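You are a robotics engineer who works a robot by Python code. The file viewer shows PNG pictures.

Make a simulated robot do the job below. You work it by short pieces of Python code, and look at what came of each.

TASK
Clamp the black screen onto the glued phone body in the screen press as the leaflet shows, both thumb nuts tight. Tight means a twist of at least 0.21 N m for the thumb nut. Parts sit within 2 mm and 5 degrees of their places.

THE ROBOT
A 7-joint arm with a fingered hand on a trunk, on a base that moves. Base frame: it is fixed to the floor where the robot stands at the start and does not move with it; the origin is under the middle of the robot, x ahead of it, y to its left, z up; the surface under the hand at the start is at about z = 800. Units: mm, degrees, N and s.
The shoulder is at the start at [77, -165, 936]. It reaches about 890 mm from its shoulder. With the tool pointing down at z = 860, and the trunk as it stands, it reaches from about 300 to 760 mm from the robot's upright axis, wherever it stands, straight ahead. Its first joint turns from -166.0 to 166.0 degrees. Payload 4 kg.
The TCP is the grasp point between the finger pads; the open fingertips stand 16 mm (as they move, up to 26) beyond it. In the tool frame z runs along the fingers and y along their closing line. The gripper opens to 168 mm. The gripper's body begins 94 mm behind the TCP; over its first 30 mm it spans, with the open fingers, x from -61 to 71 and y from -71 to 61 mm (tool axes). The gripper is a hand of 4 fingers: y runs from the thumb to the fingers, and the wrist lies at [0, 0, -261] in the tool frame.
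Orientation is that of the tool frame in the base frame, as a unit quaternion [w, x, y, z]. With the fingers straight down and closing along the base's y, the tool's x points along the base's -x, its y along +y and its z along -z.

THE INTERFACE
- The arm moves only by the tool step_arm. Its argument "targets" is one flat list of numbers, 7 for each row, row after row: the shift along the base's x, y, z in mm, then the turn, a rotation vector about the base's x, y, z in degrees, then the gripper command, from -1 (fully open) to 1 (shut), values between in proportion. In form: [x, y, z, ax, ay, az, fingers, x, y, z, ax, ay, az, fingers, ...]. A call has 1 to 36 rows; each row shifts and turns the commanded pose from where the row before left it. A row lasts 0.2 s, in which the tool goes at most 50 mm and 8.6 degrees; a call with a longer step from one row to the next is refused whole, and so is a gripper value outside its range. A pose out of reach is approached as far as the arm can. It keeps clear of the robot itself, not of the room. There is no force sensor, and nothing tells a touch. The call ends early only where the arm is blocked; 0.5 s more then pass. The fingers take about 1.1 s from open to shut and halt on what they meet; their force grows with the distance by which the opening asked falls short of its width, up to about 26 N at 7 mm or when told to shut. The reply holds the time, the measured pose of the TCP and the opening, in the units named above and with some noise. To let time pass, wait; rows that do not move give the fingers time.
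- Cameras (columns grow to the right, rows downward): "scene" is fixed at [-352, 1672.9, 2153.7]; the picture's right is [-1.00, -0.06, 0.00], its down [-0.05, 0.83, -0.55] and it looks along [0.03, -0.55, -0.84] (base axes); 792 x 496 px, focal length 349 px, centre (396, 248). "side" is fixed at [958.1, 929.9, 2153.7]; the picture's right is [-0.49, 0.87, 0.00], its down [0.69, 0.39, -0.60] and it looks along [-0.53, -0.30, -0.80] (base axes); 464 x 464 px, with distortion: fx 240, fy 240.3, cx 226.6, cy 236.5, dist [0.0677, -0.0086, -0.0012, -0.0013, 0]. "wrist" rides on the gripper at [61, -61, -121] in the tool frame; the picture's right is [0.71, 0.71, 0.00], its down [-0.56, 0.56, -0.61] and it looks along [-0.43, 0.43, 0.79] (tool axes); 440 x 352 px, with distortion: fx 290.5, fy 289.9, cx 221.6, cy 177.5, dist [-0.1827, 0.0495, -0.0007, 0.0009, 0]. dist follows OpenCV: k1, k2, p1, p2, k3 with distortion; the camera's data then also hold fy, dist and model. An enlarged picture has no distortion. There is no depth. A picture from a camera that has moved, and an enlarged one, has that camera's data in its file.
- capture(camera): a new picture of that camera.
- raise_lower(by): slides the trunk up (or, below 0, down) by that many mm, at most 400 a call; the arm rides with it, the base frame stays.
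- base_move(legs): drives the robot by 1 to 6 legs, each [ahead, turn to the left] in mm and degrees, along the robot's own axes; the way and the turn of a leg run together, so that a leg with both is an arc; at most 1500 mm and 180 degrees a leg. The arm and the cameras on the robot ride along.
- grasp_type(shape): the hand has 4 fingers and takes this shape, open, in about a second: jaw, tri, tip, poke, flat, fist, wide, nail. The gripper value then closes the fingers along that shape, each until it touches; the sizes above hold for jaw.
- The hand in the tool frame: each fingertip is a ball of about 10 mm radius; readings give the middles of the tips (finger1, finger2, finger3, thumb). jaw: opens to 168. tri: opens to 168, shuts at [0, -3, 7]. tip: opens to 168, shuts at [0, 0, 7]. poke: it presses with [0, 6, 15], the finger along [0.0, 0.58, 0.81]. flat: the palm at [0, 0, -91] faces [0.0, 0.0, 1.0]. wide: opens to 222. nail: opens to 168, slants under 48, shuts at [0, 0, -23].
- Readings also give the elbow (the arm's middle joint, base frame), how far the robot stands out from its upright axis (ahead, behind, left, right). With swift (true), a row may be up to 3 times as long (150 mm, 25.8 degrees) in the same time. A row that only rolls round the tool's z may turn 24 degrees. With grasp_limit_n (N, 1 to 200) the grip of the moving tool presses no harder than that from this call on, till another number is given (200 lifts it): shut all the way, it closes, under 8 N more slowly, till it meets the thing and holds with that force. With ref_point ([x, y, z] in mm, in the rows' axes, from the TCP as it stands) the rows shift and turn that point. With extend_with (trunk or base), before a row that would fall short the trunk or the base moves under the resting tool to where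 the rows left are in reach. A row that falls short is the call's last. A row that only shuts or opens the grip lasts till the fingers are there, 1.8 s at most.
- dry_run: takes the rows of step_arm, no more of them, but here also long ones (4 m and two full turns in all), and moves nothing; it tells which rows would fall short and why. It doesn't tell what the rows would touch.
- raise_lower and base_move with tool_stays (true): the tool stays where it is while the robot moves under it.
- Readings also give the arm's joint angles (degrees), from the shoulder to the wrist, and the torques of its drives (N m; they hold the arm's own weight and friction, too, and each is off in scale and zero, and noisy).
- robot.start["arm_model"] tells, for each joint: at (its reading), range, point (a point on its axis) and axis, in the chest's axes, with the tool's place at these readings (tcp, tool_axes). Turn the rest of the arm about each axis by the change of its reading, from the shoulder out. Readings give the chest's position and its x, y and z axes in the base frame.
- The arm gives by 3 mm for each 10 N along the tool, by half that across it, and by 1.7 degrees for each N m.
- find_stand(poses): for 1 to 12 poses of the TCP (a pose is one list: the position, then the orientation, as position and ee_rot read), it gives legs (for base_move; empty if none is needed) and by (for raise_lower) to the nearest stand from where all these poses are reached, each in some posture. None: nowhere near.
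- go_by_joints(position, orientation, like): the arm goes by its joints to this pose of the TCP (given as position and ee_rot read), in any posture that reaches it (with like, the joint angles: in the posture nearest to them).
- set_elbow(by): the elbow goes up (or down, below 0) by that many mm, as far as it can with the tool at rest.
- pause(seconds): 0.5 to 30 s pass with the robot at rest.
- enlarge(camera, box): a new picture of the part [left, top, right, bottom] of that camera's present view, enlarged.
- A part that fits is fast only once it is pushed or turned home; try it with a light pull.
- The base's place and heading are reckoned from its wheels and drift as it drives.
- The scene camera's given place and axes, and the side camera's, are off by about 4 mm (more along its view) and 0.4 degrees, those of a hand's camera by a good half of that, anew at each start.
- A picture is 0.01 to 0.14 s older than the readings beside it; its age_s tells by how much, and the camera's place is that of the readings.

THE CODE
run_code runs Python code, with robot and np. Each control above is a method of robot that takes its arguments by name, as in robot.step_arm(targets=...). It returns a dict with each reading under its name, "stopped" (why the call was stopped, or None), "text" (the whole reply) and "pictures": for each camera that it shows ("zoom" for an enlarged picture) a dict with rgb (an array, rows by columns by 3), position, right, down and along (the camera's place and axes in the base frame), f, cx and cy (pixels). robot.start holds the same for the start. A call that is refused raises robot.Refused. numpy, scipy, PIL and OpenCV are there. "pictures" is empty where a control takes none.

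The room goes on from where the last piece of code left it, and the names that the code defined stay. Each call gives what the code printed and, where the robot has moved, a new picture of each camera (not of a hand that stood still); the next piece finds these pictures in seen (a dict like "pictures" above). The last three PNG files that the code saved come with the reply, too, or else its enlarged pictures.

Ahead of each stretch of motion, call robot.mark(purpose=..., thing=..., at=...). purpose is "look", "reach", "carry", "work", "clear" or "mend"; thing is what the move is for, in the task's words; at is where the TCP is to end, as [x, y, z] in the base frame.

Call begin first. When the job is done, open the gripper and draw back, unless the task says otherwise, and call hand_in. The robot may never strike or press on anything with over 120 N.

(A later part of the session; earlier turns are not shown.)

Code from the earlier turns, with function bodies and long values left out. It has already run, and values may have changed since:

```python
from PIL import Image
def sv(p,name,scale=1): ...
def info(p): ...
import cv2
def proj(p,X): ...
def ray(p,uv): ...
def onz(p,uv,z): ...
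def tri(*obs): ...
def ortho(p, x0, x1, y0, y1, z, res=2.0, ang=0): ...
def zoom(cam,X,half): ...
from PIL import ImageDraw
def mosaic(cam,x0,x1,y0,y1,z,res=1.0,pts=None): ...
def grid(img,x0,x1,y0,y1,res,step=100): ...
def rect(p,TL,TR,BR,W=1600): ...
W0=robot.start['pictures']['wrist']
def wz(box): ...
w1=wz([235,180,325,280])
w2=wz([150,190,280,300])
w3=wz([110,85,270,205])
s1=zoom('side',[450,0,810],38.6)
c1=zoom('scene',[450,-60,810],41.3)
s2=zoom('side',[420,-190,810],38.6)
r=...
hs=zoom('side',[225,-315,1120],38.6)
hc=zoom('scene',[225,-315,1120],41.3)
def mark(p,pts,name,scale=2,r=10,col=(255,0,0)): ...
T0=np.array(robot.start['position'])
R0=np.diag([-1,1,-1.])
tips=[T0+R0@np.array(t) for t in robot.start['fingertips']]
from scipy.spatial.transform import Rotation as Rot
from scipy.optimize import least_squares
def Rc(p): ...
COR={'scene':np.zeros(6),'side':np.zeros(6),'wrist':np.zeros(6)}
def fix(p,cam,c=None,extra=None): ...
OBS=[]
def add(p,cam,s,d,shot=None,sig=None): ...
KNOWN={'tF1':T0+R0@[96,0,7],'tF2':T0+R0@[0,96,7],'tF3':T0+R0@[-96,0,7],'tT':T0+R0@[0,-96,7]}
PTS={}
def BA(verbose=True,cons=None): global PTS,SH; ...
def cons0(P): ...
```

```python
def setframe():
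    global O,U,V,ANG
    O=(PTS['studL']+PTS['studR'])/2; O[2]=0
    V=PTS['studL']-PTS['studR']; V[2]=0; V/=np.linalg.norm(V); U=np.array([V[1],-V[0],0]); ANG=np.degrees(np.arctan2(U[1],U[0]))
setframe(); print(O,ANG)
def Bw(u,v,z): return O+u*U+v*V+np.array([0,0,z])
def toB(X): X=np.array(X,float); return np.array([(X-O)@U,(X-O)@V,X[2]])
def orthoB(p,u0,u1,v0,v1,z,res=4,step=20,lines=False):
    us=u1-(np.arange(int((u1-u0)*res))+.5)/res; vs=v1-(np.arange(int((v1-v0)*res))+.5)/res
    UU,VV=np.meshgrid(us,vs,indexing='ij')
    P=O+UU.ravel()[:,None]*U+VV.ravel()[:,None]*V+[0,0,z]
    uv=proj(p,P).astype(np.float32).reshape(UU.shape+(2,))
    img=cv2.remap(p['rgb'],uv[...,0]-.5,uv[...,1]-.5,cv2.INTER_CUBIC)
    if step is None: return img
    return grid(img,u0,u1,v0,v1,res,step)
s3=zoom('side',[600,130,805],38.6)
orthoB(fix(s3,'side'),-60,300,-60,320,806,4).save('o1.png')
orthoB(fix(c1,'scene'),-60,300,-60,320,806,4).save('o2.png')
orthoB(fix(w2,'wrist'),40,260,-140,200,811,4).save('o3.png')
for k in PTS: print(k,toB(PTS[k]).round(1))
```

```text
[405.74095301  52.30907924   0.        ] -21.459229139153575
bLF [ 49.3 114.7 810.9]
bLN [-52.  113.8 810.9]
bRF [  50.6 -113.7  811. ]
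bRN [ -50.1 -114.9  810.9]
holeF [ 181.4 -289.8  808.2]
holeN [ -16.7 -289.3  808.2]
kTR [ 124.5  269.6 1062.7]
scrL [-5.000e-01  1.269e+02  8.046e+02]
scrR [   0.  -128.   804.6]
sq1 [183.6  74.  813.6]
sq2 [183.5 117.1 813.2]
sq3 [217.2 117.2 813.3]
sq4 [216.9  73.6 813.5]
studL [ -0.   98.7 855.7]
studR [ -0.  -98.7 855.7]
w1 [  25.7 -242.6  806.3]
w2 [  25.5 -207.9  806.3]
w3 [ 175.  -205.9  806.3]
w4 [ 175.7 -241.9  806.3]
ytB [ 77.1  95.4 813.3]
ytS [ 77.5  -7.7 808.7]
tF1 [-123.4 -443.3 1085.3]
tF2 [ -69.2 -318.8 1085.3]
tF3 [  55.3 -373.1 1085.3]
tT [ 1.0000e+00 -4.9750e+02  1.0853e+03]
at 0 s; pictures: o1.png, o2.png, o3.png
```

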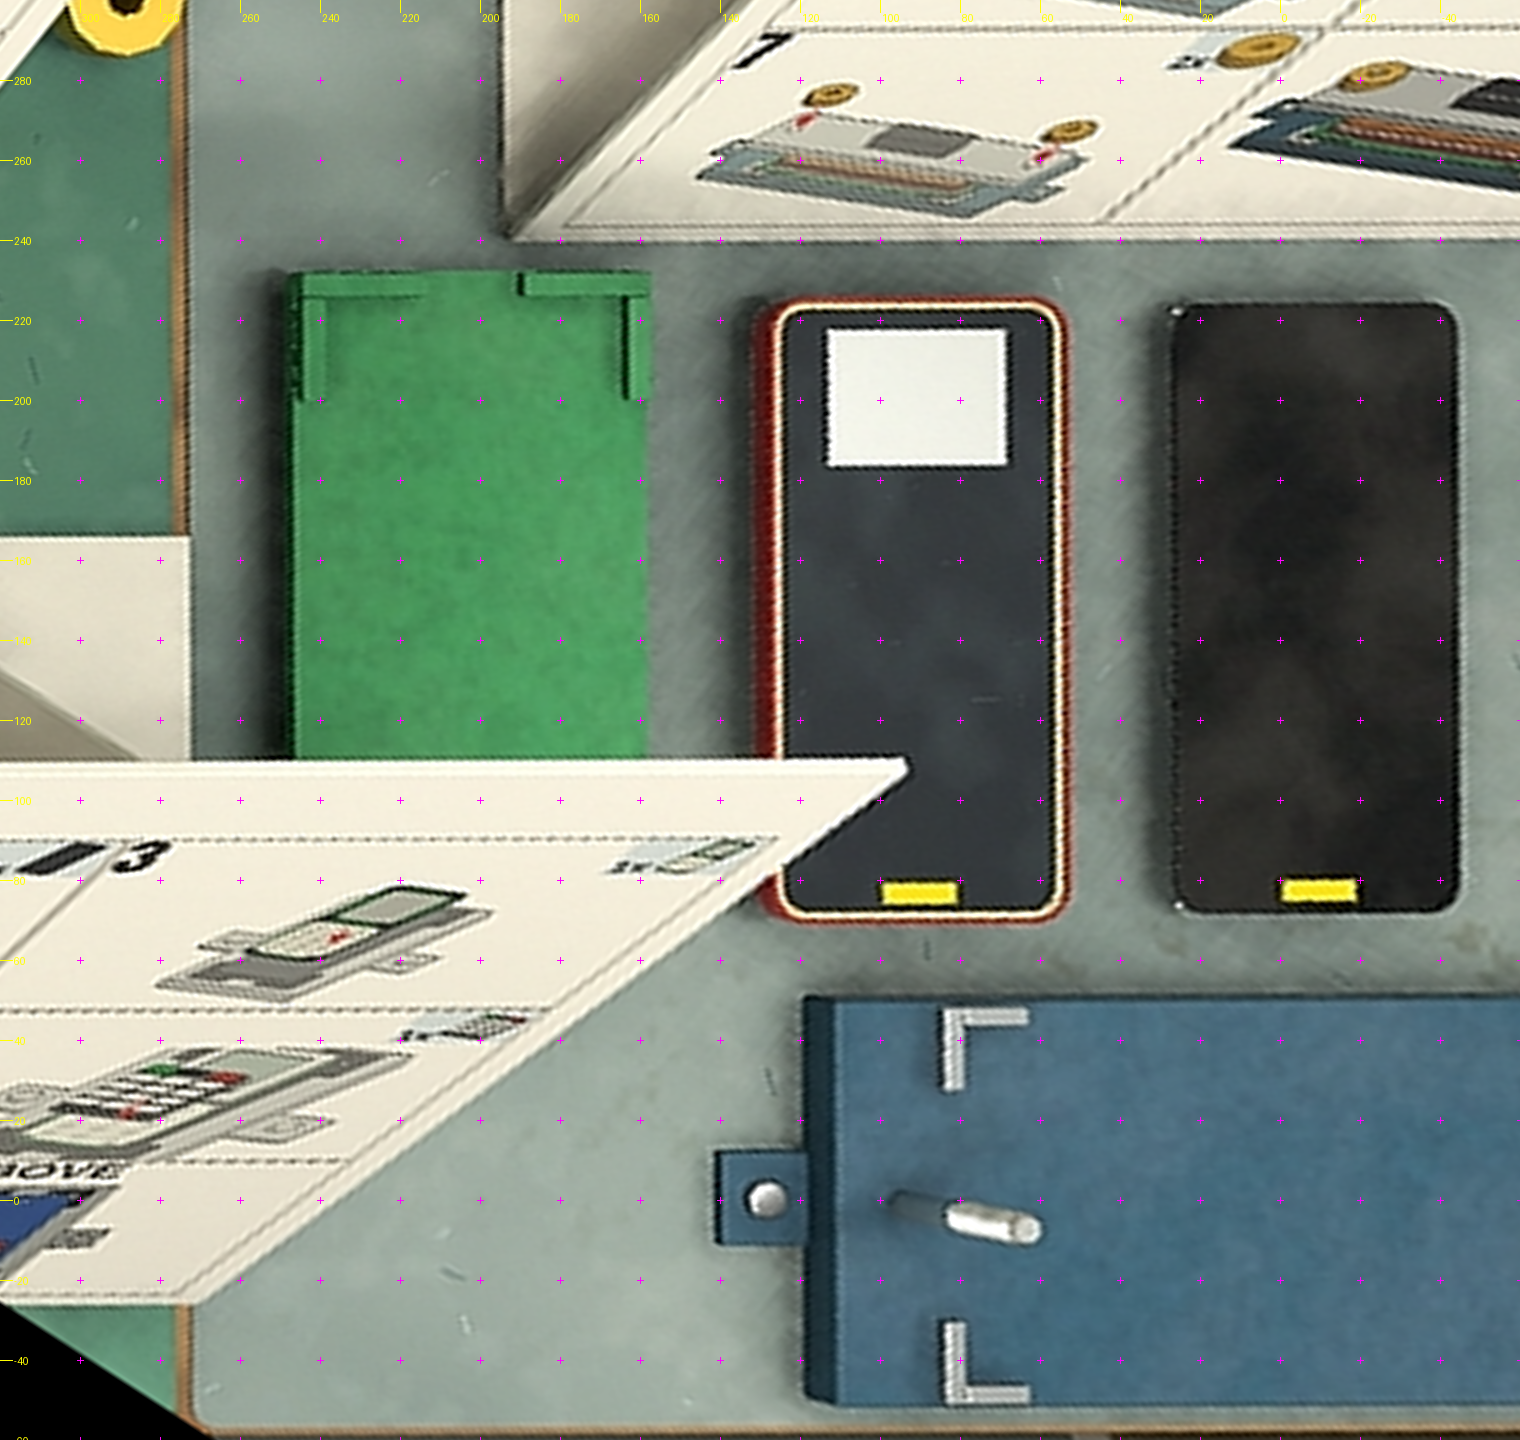

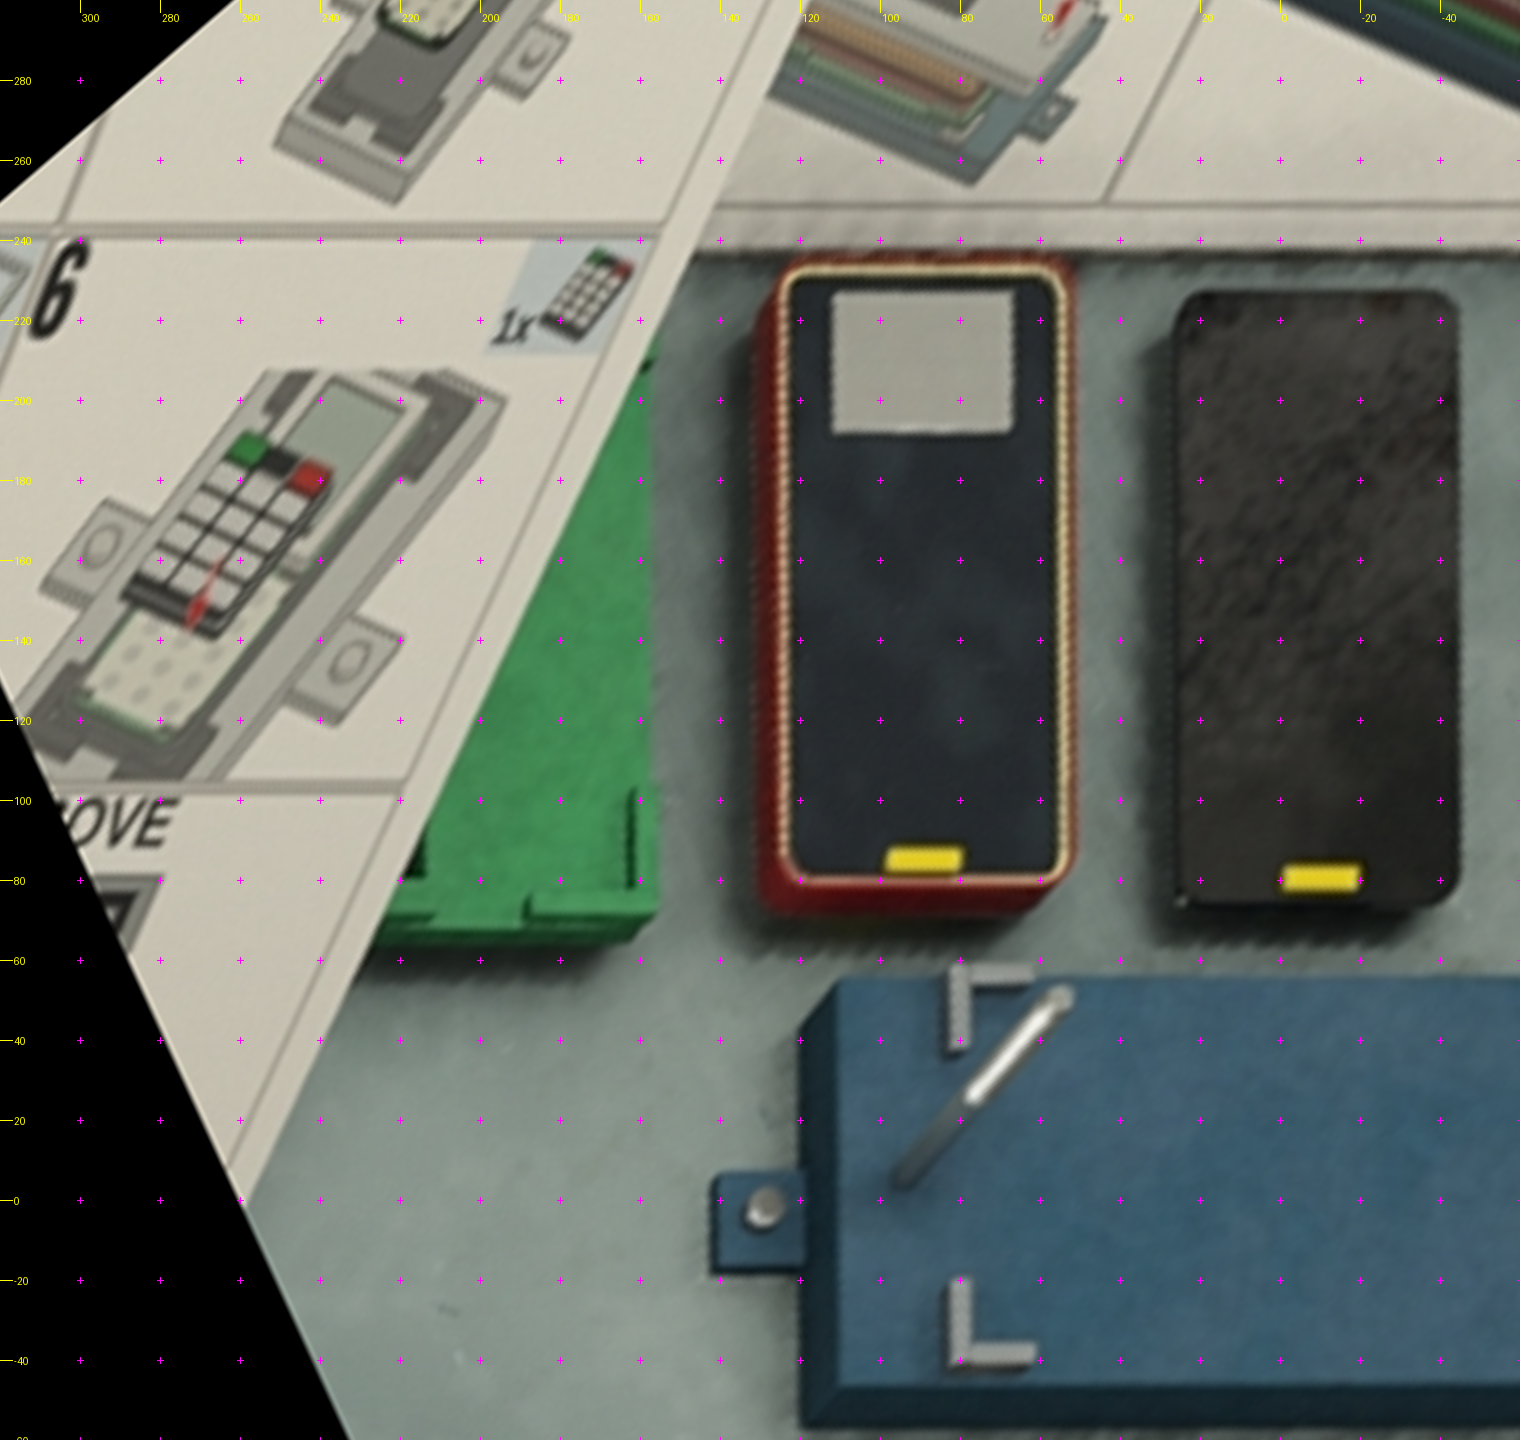

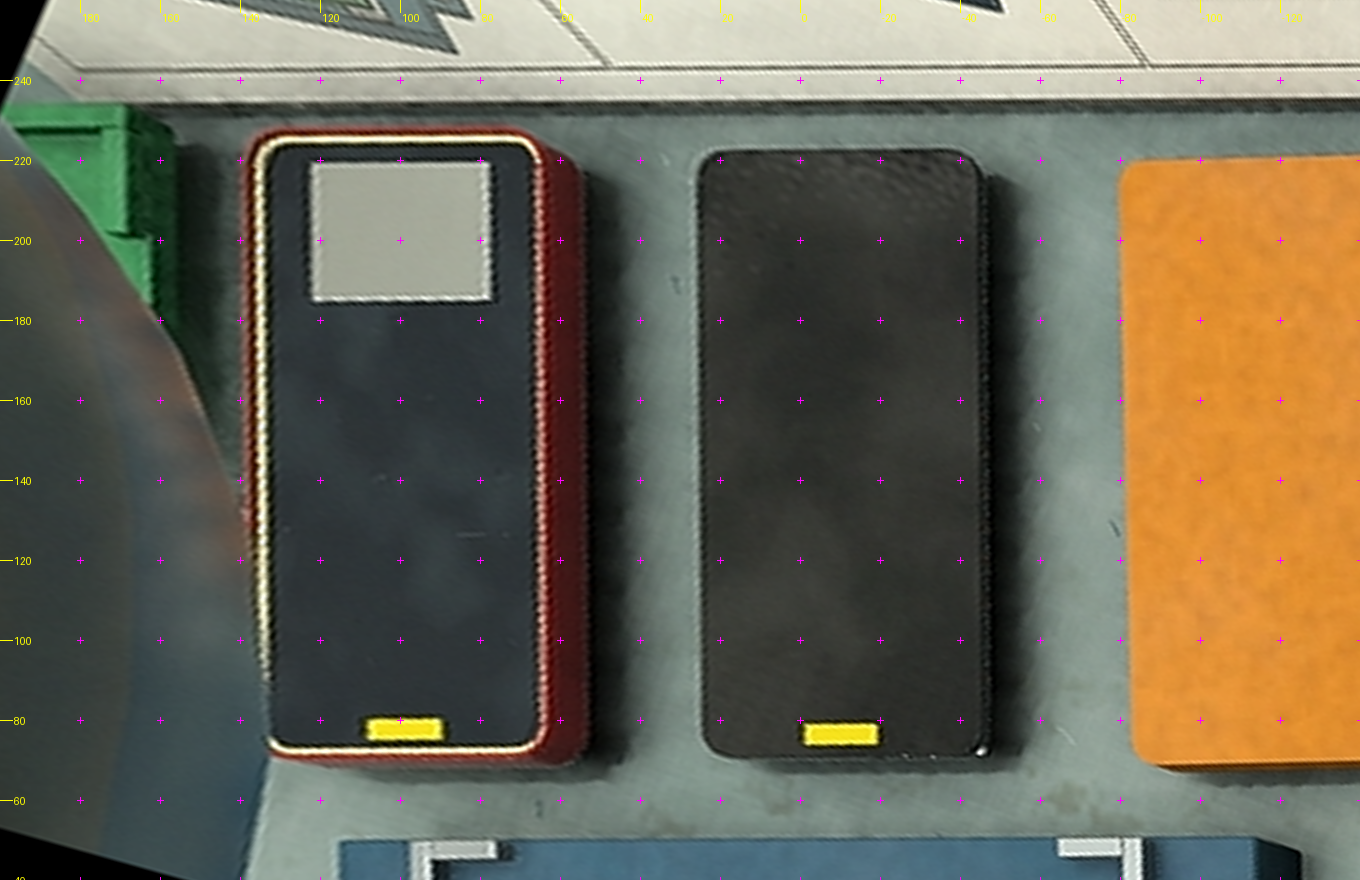

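```python
for uv in [(800,335),(1040,205)]: print('floor line',toB(onz(fix(s1,'side'),np.array(uv)/3,0)).round(1))
for uv in [(1128,590),(1370,455)]: print('floor line',toB(onz(fix(s2,'side'),np.array(uv)/3,0)).round(1))
n1=zoom('side',[335,-803,810],38.6); n2=zoom('scene',[335,-803,810],41.3); n3=zoom('side',[794,208,810],38.6)
def crop(p,X,half,scale):
    u,v=proj(p,X)[0]; u0,v0=int(u-half),int(v-half)
    im=Image.fromarray(p['rgb']).crop((u0,v0,u0+2*half,v0+2*half)).resize((2*half*scale,)*2,Image.BICUBIC); return im,(u0,v0)
ims=[crop(fix(p,c),X,40,7) for p,c,X in [(n1,'side',[335,-803,810]),(n2,'scene',[335,-803,810]),(n3,'side',[794,208,810])]]
o=Image.new('RGB',(560*3,560))
for i,(im,org) in enumerate(ims): o.paste(im,(560*i,0)); print(org)
o.save('nuts.png')
print('robot origin in bench frame',toB([0,0,0]))
def quat(psi,lean=None):
    R=Rot.from_euler('z',psi,degrees=True)*Rot.from_quat([0,1,0,0])
    if lean is not None: R=Rot.from_rotvec(np.radians(lean))*R
    x,y,z,w=R.as_quat(); return [w,x,y,z]
PICK=ANG-45; PLACE=PICK-90
P=lambda X,psi: [float(a) for a in list(X)+quat(psi)]
print(robot.find_stand(poses=[P(Bw(150,207,820),PICK),P(Bw(0,0,820),PLACE),P(Bw(82,-290,835),PICK)])['text'])
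print(robot.find_stand(poses=[P([794,208,815],PICK),P(Bw(0,99,870),PLACE),P(Bw(0,-99,870),PLACE)])['text'])
print(robot.find_stand(poses=[P([335,-803,815],PICK),P(Bw(0,99,870),PLACE),P(Bw(0,-99,870),PLACE)])['text'])
r=robot.enlarge(camera='scene',box=[270,30,470,250]); sv(r['pictures']['zoom'],'rb1.png',2)
r=robot.enlarge(camera='side',box=[80,100,280,300]); sv(r['pictures']['zoom'],'rb2.png',2)
```

```text
floor line [-212.3 -866.2    0. ]
floor line [-384.3 -864.6    0. ]
floor line [-214.7 -865.9    0. ]
floor line [-389.6 -867.2    0. ]
(181, 193)
(363, 204)
(184, 193)
robot origin in bench frame [-358.47752671 -197.11880572    0.        ]
legs: [[0.0, 71.6], [237.2, 0.0], [0.0, -71.6]]
by: 0.0
legs: [[0.0, 56.3], [270.4, 0.0], [0.0, -26.3]]
by: 0.0
legs: [[0.0, -90.0], [225.0, 0.0], [0.0, 120.0]]
by: 0.0
at 0 s; pictures: scene, wrist, side, nuts.png, rb1.png, rb2.png
```

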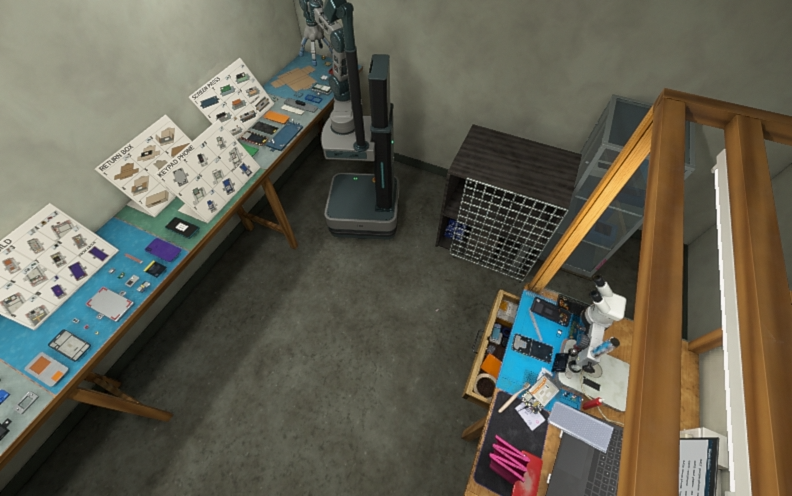

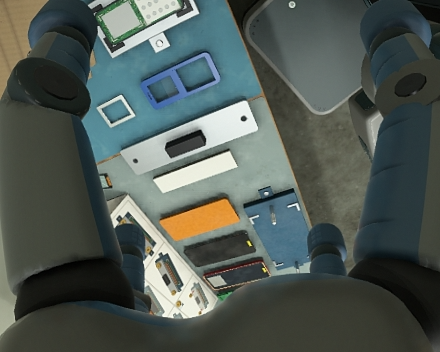

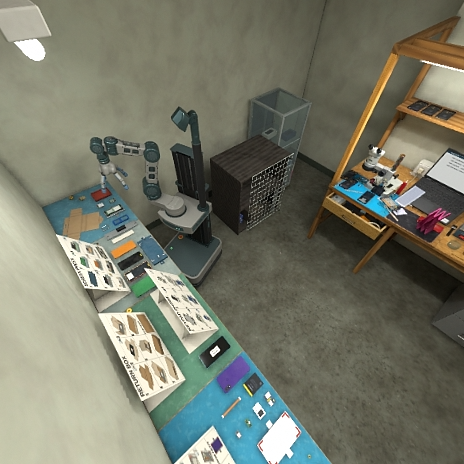

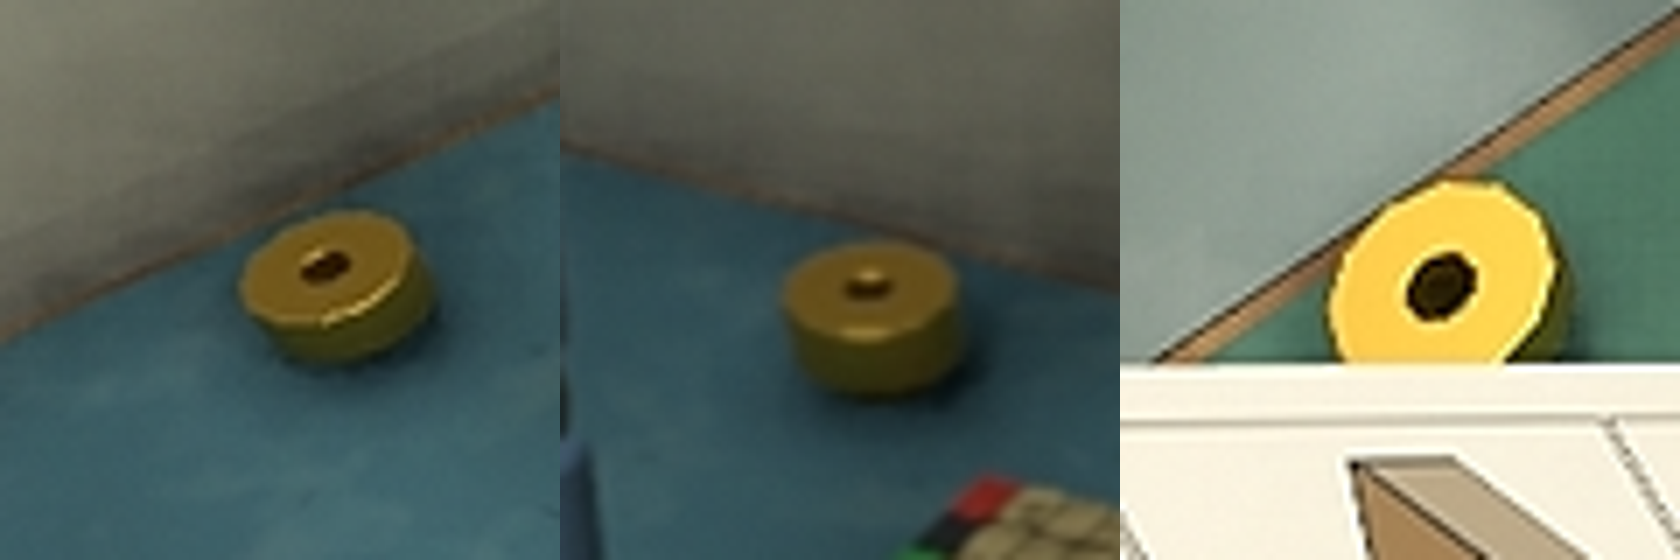

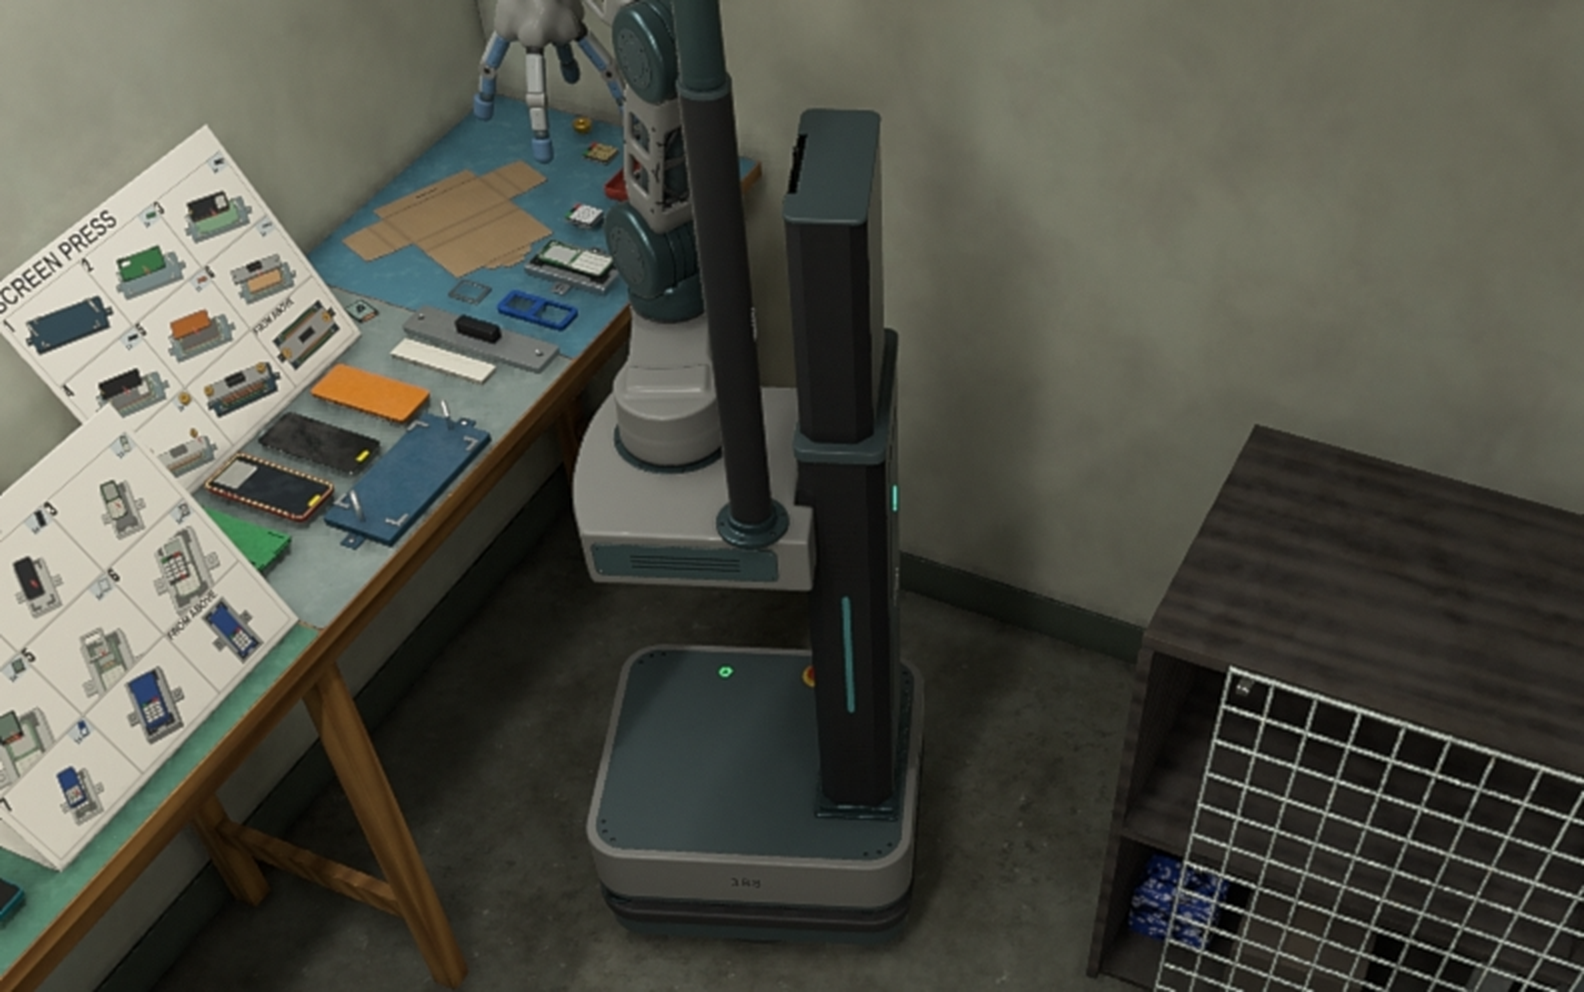

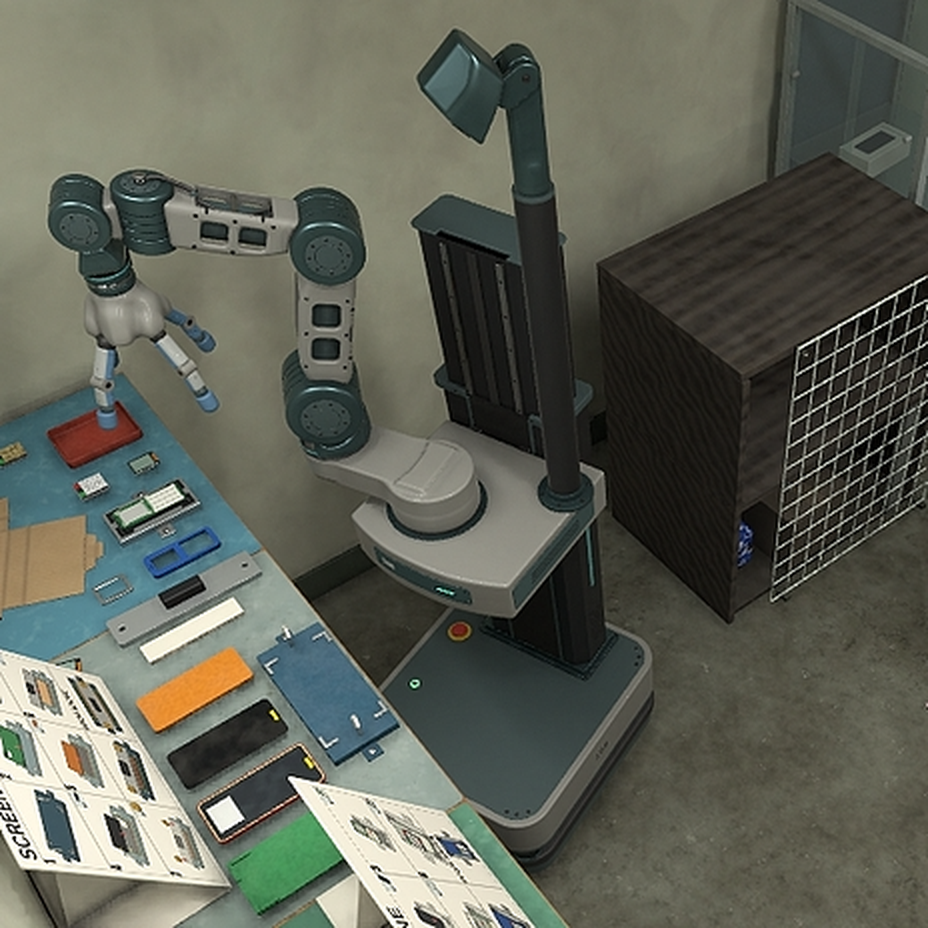

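```python
X,e=tri((fix(n1,'side'),(181+324/7,193+266/7)),(fix(n2,'scene'),(363+(868-560)/7,204+285/7))); NUT_R=X; print('right nut top',X.round(1),toB(X).round(1),e)
NUT_L=onz(fix(n3,'side'),(184+(1441-1120)/7,193+286/7),X[2]); print('left nut top',NUT_L.round(1),toB(NUT_L).round(1))
for uv in [(1328,310),(1560,262),(1460,180)]: print(np.linalg.norm(onz(fix(n3,'side'),(184+(uv[0]-1120)/7,193+uv[1]/7),X[2])-NUT_L))
AM=robot.start['arm_model']
def FK(q,chest=(0,0,1015.6),head=0):
    R=np.eye(3); t=np.zeros(3); pts=[]
    for i in range(7):
        a=np.array(AM['axis'][i]); p=np.array(AM['point'][i]); pts.append(R@p+t)
        Ri=Rot.from_rotvec(a/np.linalg.norm(a)*np.radians(q[i]-AM['at'][i])).as_matrix()
        t=t+R@(p-Ri@p); R=R@Ri
    H=Rot.from_euler('z',head,degrees=True).as_matrix(); c=np.array(chest)
    return H@(R@np.array(AM['tcp'])+t)+c, H@R@np.array(AM['tool_axes']).T, [H@p+c for p in pts]
def Rq(q): return Rot.from_quat([q[1],q[2],q[3],q[0]])
def IK(X,q,q0,chest=(0,0,1015.6),head=0):
    Rt=Rq(q).as_matrix(); lo,hi=np.array(AM['range']).T
    def f(j):
        p,R,_=FK(j,chest,head); return np.r_[p-X,5*np.degrees(Rot.from_matrix(R@Rt.T).as_rotvec()),0.003*(j-q0)]
    s=least_squares(f,np.clip(q0,lo+.1,hi-.1),bounds=(lo,hi)); return s.x,np.linalg.norm(s.fun[:6])
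q0=np.array([0,0,20,60,0,90,0.])
for n,X_,psi in [('nest',Bw(150,207,820),PICK),('press',Bw(0,0,820),PLACE),('bar',Bw(82,-290,835),PICK),('nutL',NUT_L,PICK),('nutR',NUT_R,PICK-45)]:
    j,e=IK(X_,quat(psi),q0); print(n,j.round(0),round(e,1))
ST=dict(robot.start)
def dr(wps,g=0):
    rows=[];p=np.array(ST['position']);R=Rq(ST['ee_rot'])
    for X,q in wps:
        rows+=list(np.array(X)-p)+list(np.degrees((Rq(q)*R.inv()).as_rotvec()))+[g]; p=np.array(X);R=Rq(q)
    return robot.dry_run(targets=[float(a) for a in rows])['text']
print(dr([(Bw(80,-100,980),quat(PICK+20)),(Bw(130,180,900),quat(PICK)),(Bw(150,207,820),quat(PICK)),(Bw(150,207,890),quat(PICK)),(Bw(0,0,890),quat(PLACE)),(Bw(0,0,825),quat(PLACE))]))
```

```text
right nut top [ 329.  -796.8  812.8] [ 239.2 -818.4  812.8] [0.27768113969234665, 0.27768113969235503]
left nut top [791.8 214.3 812.8] [300.1 292.  812.8]
14.59073753114984
15.413655507465409
14.519640914159714
nest [ -9. -13.  33.  92.  -0.  55.  -1.] 0.0
press [-36.  48.  -6. 147.  -0.  39.  54.] 0.0
bar [ 40.  -4.  -5. 142.  -0.  43. -60.] 0.0
nutL [-16.   0.  77.  15.  -0.  84.  -7.] 34.1
nutR [ 71.   0.  77.  15.  -0.  75. -50.] 91.9
every row is in reach
fingertips at the last pose, as now bent (base frame): [[492.0, 90.0, 819.0], [443.0, -32.0, 819.0], [321.0, 16.0, 819.0], [369.0, 138.0, 819.0]]
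at 0 s; pictures: scene, wrist, side
```

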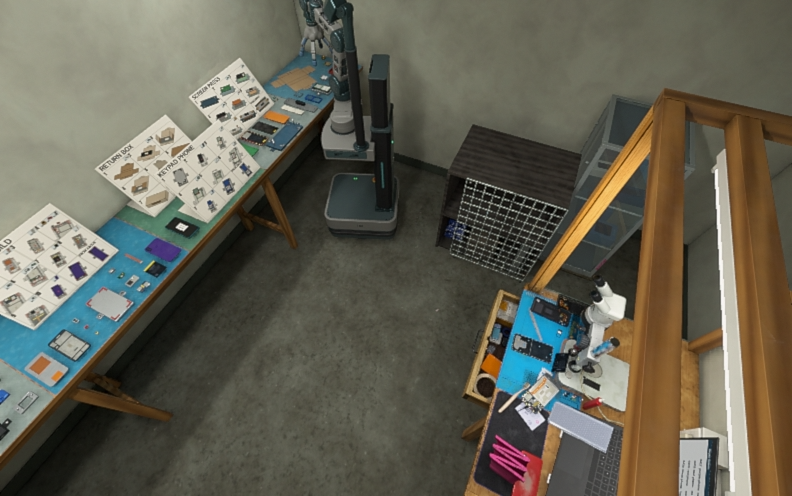

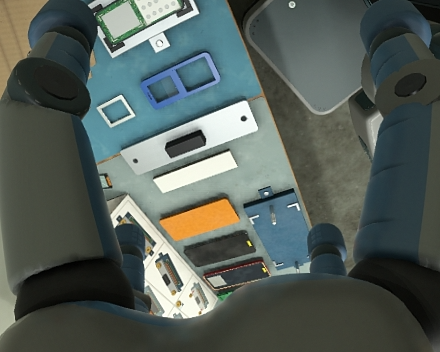

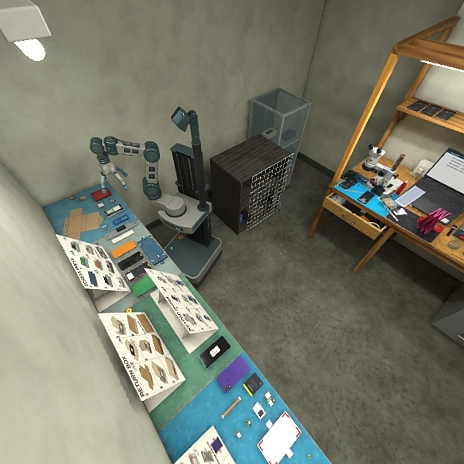

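```python
CMD={'p':np.array([225.2,-314.4,1092.6]),'psi':0.0,'lean':np.zeros(3),'w':168.0}
def Rtool(psi,lean): return Rot.from_rotvec(np.radians(lean))*Rot.from_euler('z',psi,degrees=True)*Rot.from_quat([0,1,0,0])
def plan(wps,v=42,wr=8.0,blend=30,acc=16,vend=None):
    """wps: dicts with p, psi, lean, w (missing keys keep their value); corners are rounded"""
    S=[np.r_[CMD['p'],CMD['psi'],CMD['lean'],CMD['w']]]
    for w in wps:
        s=S[-1].copy()
        if 'p' in w: s[:3]=w['p']
        if 'psi' in w: s[3]=w['psi']
        if 'lean' in w: s[4:7]=w['lean']
        if 'w' in w: s[7]=w['w']
        S.append(s)
    def cost(a,b):
        d=b-a; ang=np.degrees((Rtool(b[3],b[4:7])*Rtool(a[3],a[4:7]).inv()).magnitude())
        return max(np.linalg.norm(d[:3]),max(ang,abs(d[3]))*v/wr,abs(d[7])*v/45,1e-6)
    pts=[S[0]]
    for i in range(1,len(S)-1):
        a,b,c=S[i-1],S[i],S[i+1]; bl=wps[i-1].get('blend',blend)
        A=b+(a-b)*min(.5,bl/max(np.linalg.norm((a-b)[:3]),1e-6)); C=b+(c-b)*min(.5,bl/max(np.linalg.norm((c-b)[:3]),1e-6))
        for t in np.linspace(0,1,9): pts.append((1-t)**2*A+2*t*(1-t)*b+t*t*C)
    pts.append(S[-1]); pts=np.array(pts)
    L=np.r_[0,np.cumsum([cost(pts[i],pts[i+1]) for i in range(len(pts)-1)])]
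    ve=vend or acc
    n=1
    while True:
        st=np.array([min(v,acc*(k+1),ve*(n-k) if n-k<=2 else ve*2+acc*(n-k-2)) for k in range(n)],float)
        if st.sum()>=L[-1]: break
        n+=1
    s=np.r_[0,np.cumsum(st)]*L[-1]/st.sum()
    return np.array([np.interp(s,L,pts[:,k]) for k in range(8)]).T
def torows(Q):
    rows=[]
    for a,b in zip(Q[:-1],Q[1:]):
        rv=np.degrees((Rtool(b[3],b[4:7])*Rtool(a[3],a[4:7]).inv()).as_rotvec())
        rows.append([float(x) for x in np.r_[b[:3]-a[:3],rv,np.clip(1-b[7]/84,-1,1)]])
    return rows
def tpose(r):
    R=Rq(r['ee_rot']); D=R*Rot.from_quat([0,1,0,0]).inv(); M=D.as_matrix()
    psi=np.degrees(np.arctan2(M[1,0]-M[0,1],M[0,0]+M[1,1])); psi+=360*round((CMD['psi']-psi)/360)
    return psi,np.degrees((D*Rot.from_euler('z',-psi,degrees=True)).as_rotvec())
def report(r):
    global ST; ST=r; psi,ln=tpose(r)
    print('t',r['time'],'stop',r['stopped'],'| B',toB(r['position']).round(1),'err',(toB(r['position'])-toB(CMD['p'])).round(1),'psi',round(psi,2),'/',round(CMD['psi'],2),'lean',ln.round(2),'w',r['width'])
    print('  q',r['joint angles'],'tau',r['joint torques'],'chest',r['chest position']); print('  tips',r['fingertips'])
def send(Q,dry=False,quiet=False,**kw):
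    rows=torows(Q)
    if dry: print(len(rows),'rows',robot.dry_run(targets=sum(rows[:36],[]))['text']); return
    for i in range(0,len(rows),36):
        r=robot.step_arm(targets=sum(rows[i:i+36],[]),**kw); b=Q[min(i+36,len(rows))]
        CMD.update(p=b[:3].copy(),psi=b[3],lean=b[4:7].copy(),w=b[7])
        if r['stopped']: print(r['text']); break
    if quiet: globals()['ST']=r
    else: report(r)
    return r
def go(wps,dry=False,v=42,wr=8.0,blend=30,acc=16,vend=None,**kw): return send(plan(wps,v,wr,blend,acc,vend),dry,**kw)
def mk(purpose,thing,at): robot.mark(purpose=purpose,thing=thing,at=[float(a) for a in at])
H=Bw(149.5,207,858)
wps=[dict(p=Bw(120,60,915),psi=PICK,w=144,blend=80),dict(p=Bw(149.5,190,872),blend=30),dict(p=H)]
go(wps,dry=True)
mk('reach','green nest',H)
r=go(wps); print(r['text'])
```

```text
19 rows every row is in reach
fingertips at the last pose, as now bent (base frame): [[583.0, 276.0, 852.0], [706.0, 228.0, 852.0], [658.0, 105.0, 852.0], [535.0, 153.0, 852.0]]
t 4.3 stop None | B [149.3 207.6 857.8] err [-0.2  0.6 -0.2] psi -66.33 / -66.46 lean [-0.03  0.16  0.  ] w 145.8
  q [-5.9, -17.8, 30.4, 88.1, 0.1, 61.6, 0.0] tau [0.2, -0.08, -14.17, -6.06, -0.08, 0.01, -0.06] chest [0.2, 0.8, 1015.8]
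  tips [[82.3, -0.7, 7.7], [0.3, 82.3, 7.4], [-81.9, 0.7, 7.0], [0.3, -82.5, 7.4]]
time: 4.3
position: [620.6, 190.9, 857.8]
ee_rot: [-0.001, 0.547, 0.837, -0.001]
width: 145.8
shape: jaw
fingertips: [[82.3, -0.7, 7.7], [0.3, 82.3, 7.4], [-81.9, 0.7, 7.0], [0.3, -82.5, 7.4]]
joint angles: [-5.9, -17.8, 30.4, 88.1, 0.1, 61.6, 0.0]
joint torques: [0.2, -0.08, -14.17, -6.06, -0.08, 0.01, -0.06]
elbow: [371.6, 85.6, 1223.8]
joints allow a turn about the tool's z of: [180.0, -180.0]
trunk travel left (down, up): [-500.0, 90.0]
robot x, y, heading: [-1.0, -1.5, 0.1]
stands out: [713.0, 255.0, 283.0, 267.0]
chest position: [0.2, 0.8, 1015.8]
chest axes: [[1.0, 0.0, 0.0], [0.0, 1.0, 0.0], [0.0, 0.0, 1.0]]
at 4 s; pictures: scene, wrist, side
```

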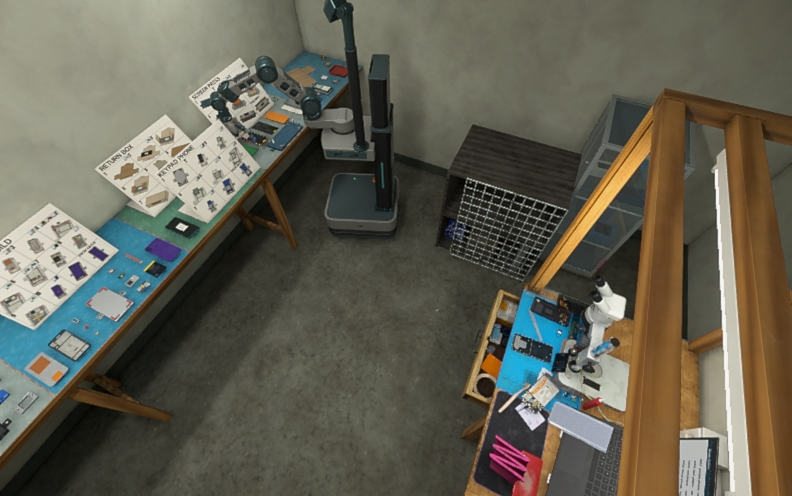

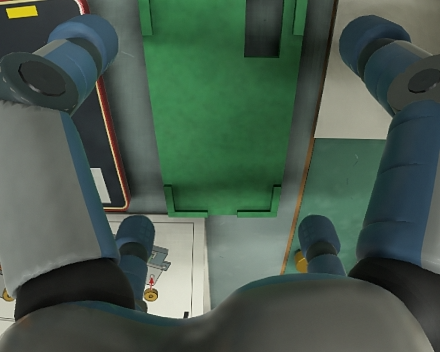

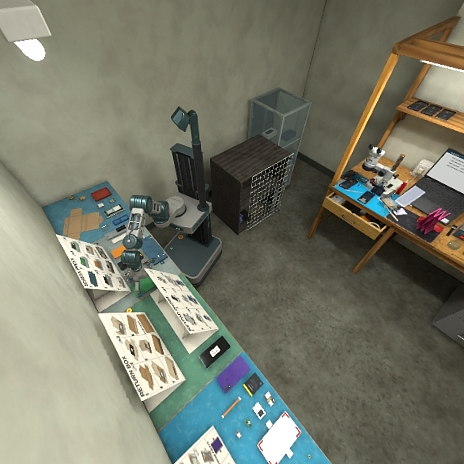

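```python
SHOTS={}
def hires(name=None,k=3,n=3):
    F=290*k; Wd,Hd=int(520*k),int(400*k); cx,cy=Wd/2,Hd/2
    out=np.zeros((Hd,Wd,3),np.uint8); best=np.full((Hd,Wd),9.)
    xx,yy=np.meshgrid((np.arange(Wd)+.5-cx)/F,(np.arange(Hd)+.5-cy)/F)
    for i in range(n):
        for j in range(n):
            p=wz([max(0,440*i/n-4),max(0,352*j/n-4),min(440,440*(i+1)/n+4),min(352,352*(j+1)/n+4)])
            h,w=p['rgb'].shape[:2]
            u=(xx*p['f']+p['cx']).astype(np.float32); v=(yy*p.get('fy',p['f'])+p['cy']).astype(np.float32)
            d=np.maximum(abs(u-w/2)/w,abs(v-h/2)/h); m=(d<best)&(d<.498)
            im=cv2.remap(p['rgb'],u-.5,v-.5,cv2.INTER_CUBIC); out[m]=im[m]; best[m]=d[m]
    q={kk:p[kk] for kk in('position','right','down','along')}; q.update(rgb=out,f=F,cx=cx,cy=cy,tcp=np.array(ST['position']),quat=ST['ee_rot'],tips=ST['fingertips'],cmd={a:np.copy(b) for a,b in CMD.items()})
    if name: SHOTS[name]=q
    return q
h1=hires('h1'); sv(h1,'h1.png')
Rt=Rq(ST['ee_rot']).as_matrix(); print(Rt.T@(np.array(h1['position'])-ST['position']), Rt.T@Rc(h1))
orthoB(fix(h1,'wrist'),60,320,100,320,811,5).save('o1.png')
```

```text
[  59.97782112  -61.53484287 -121.49532537] [[ 7.07632827e-01 -5.57213002e-01 -4.34476067e-01]
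 [ 7.06580184e-01  5.57629289e-01  4.35653554e-01]
 [-4.75243949e-04 -6.15274936e-01  7.88312456e-01]]
at 4 s; pictures: h1.png, o1.png
```

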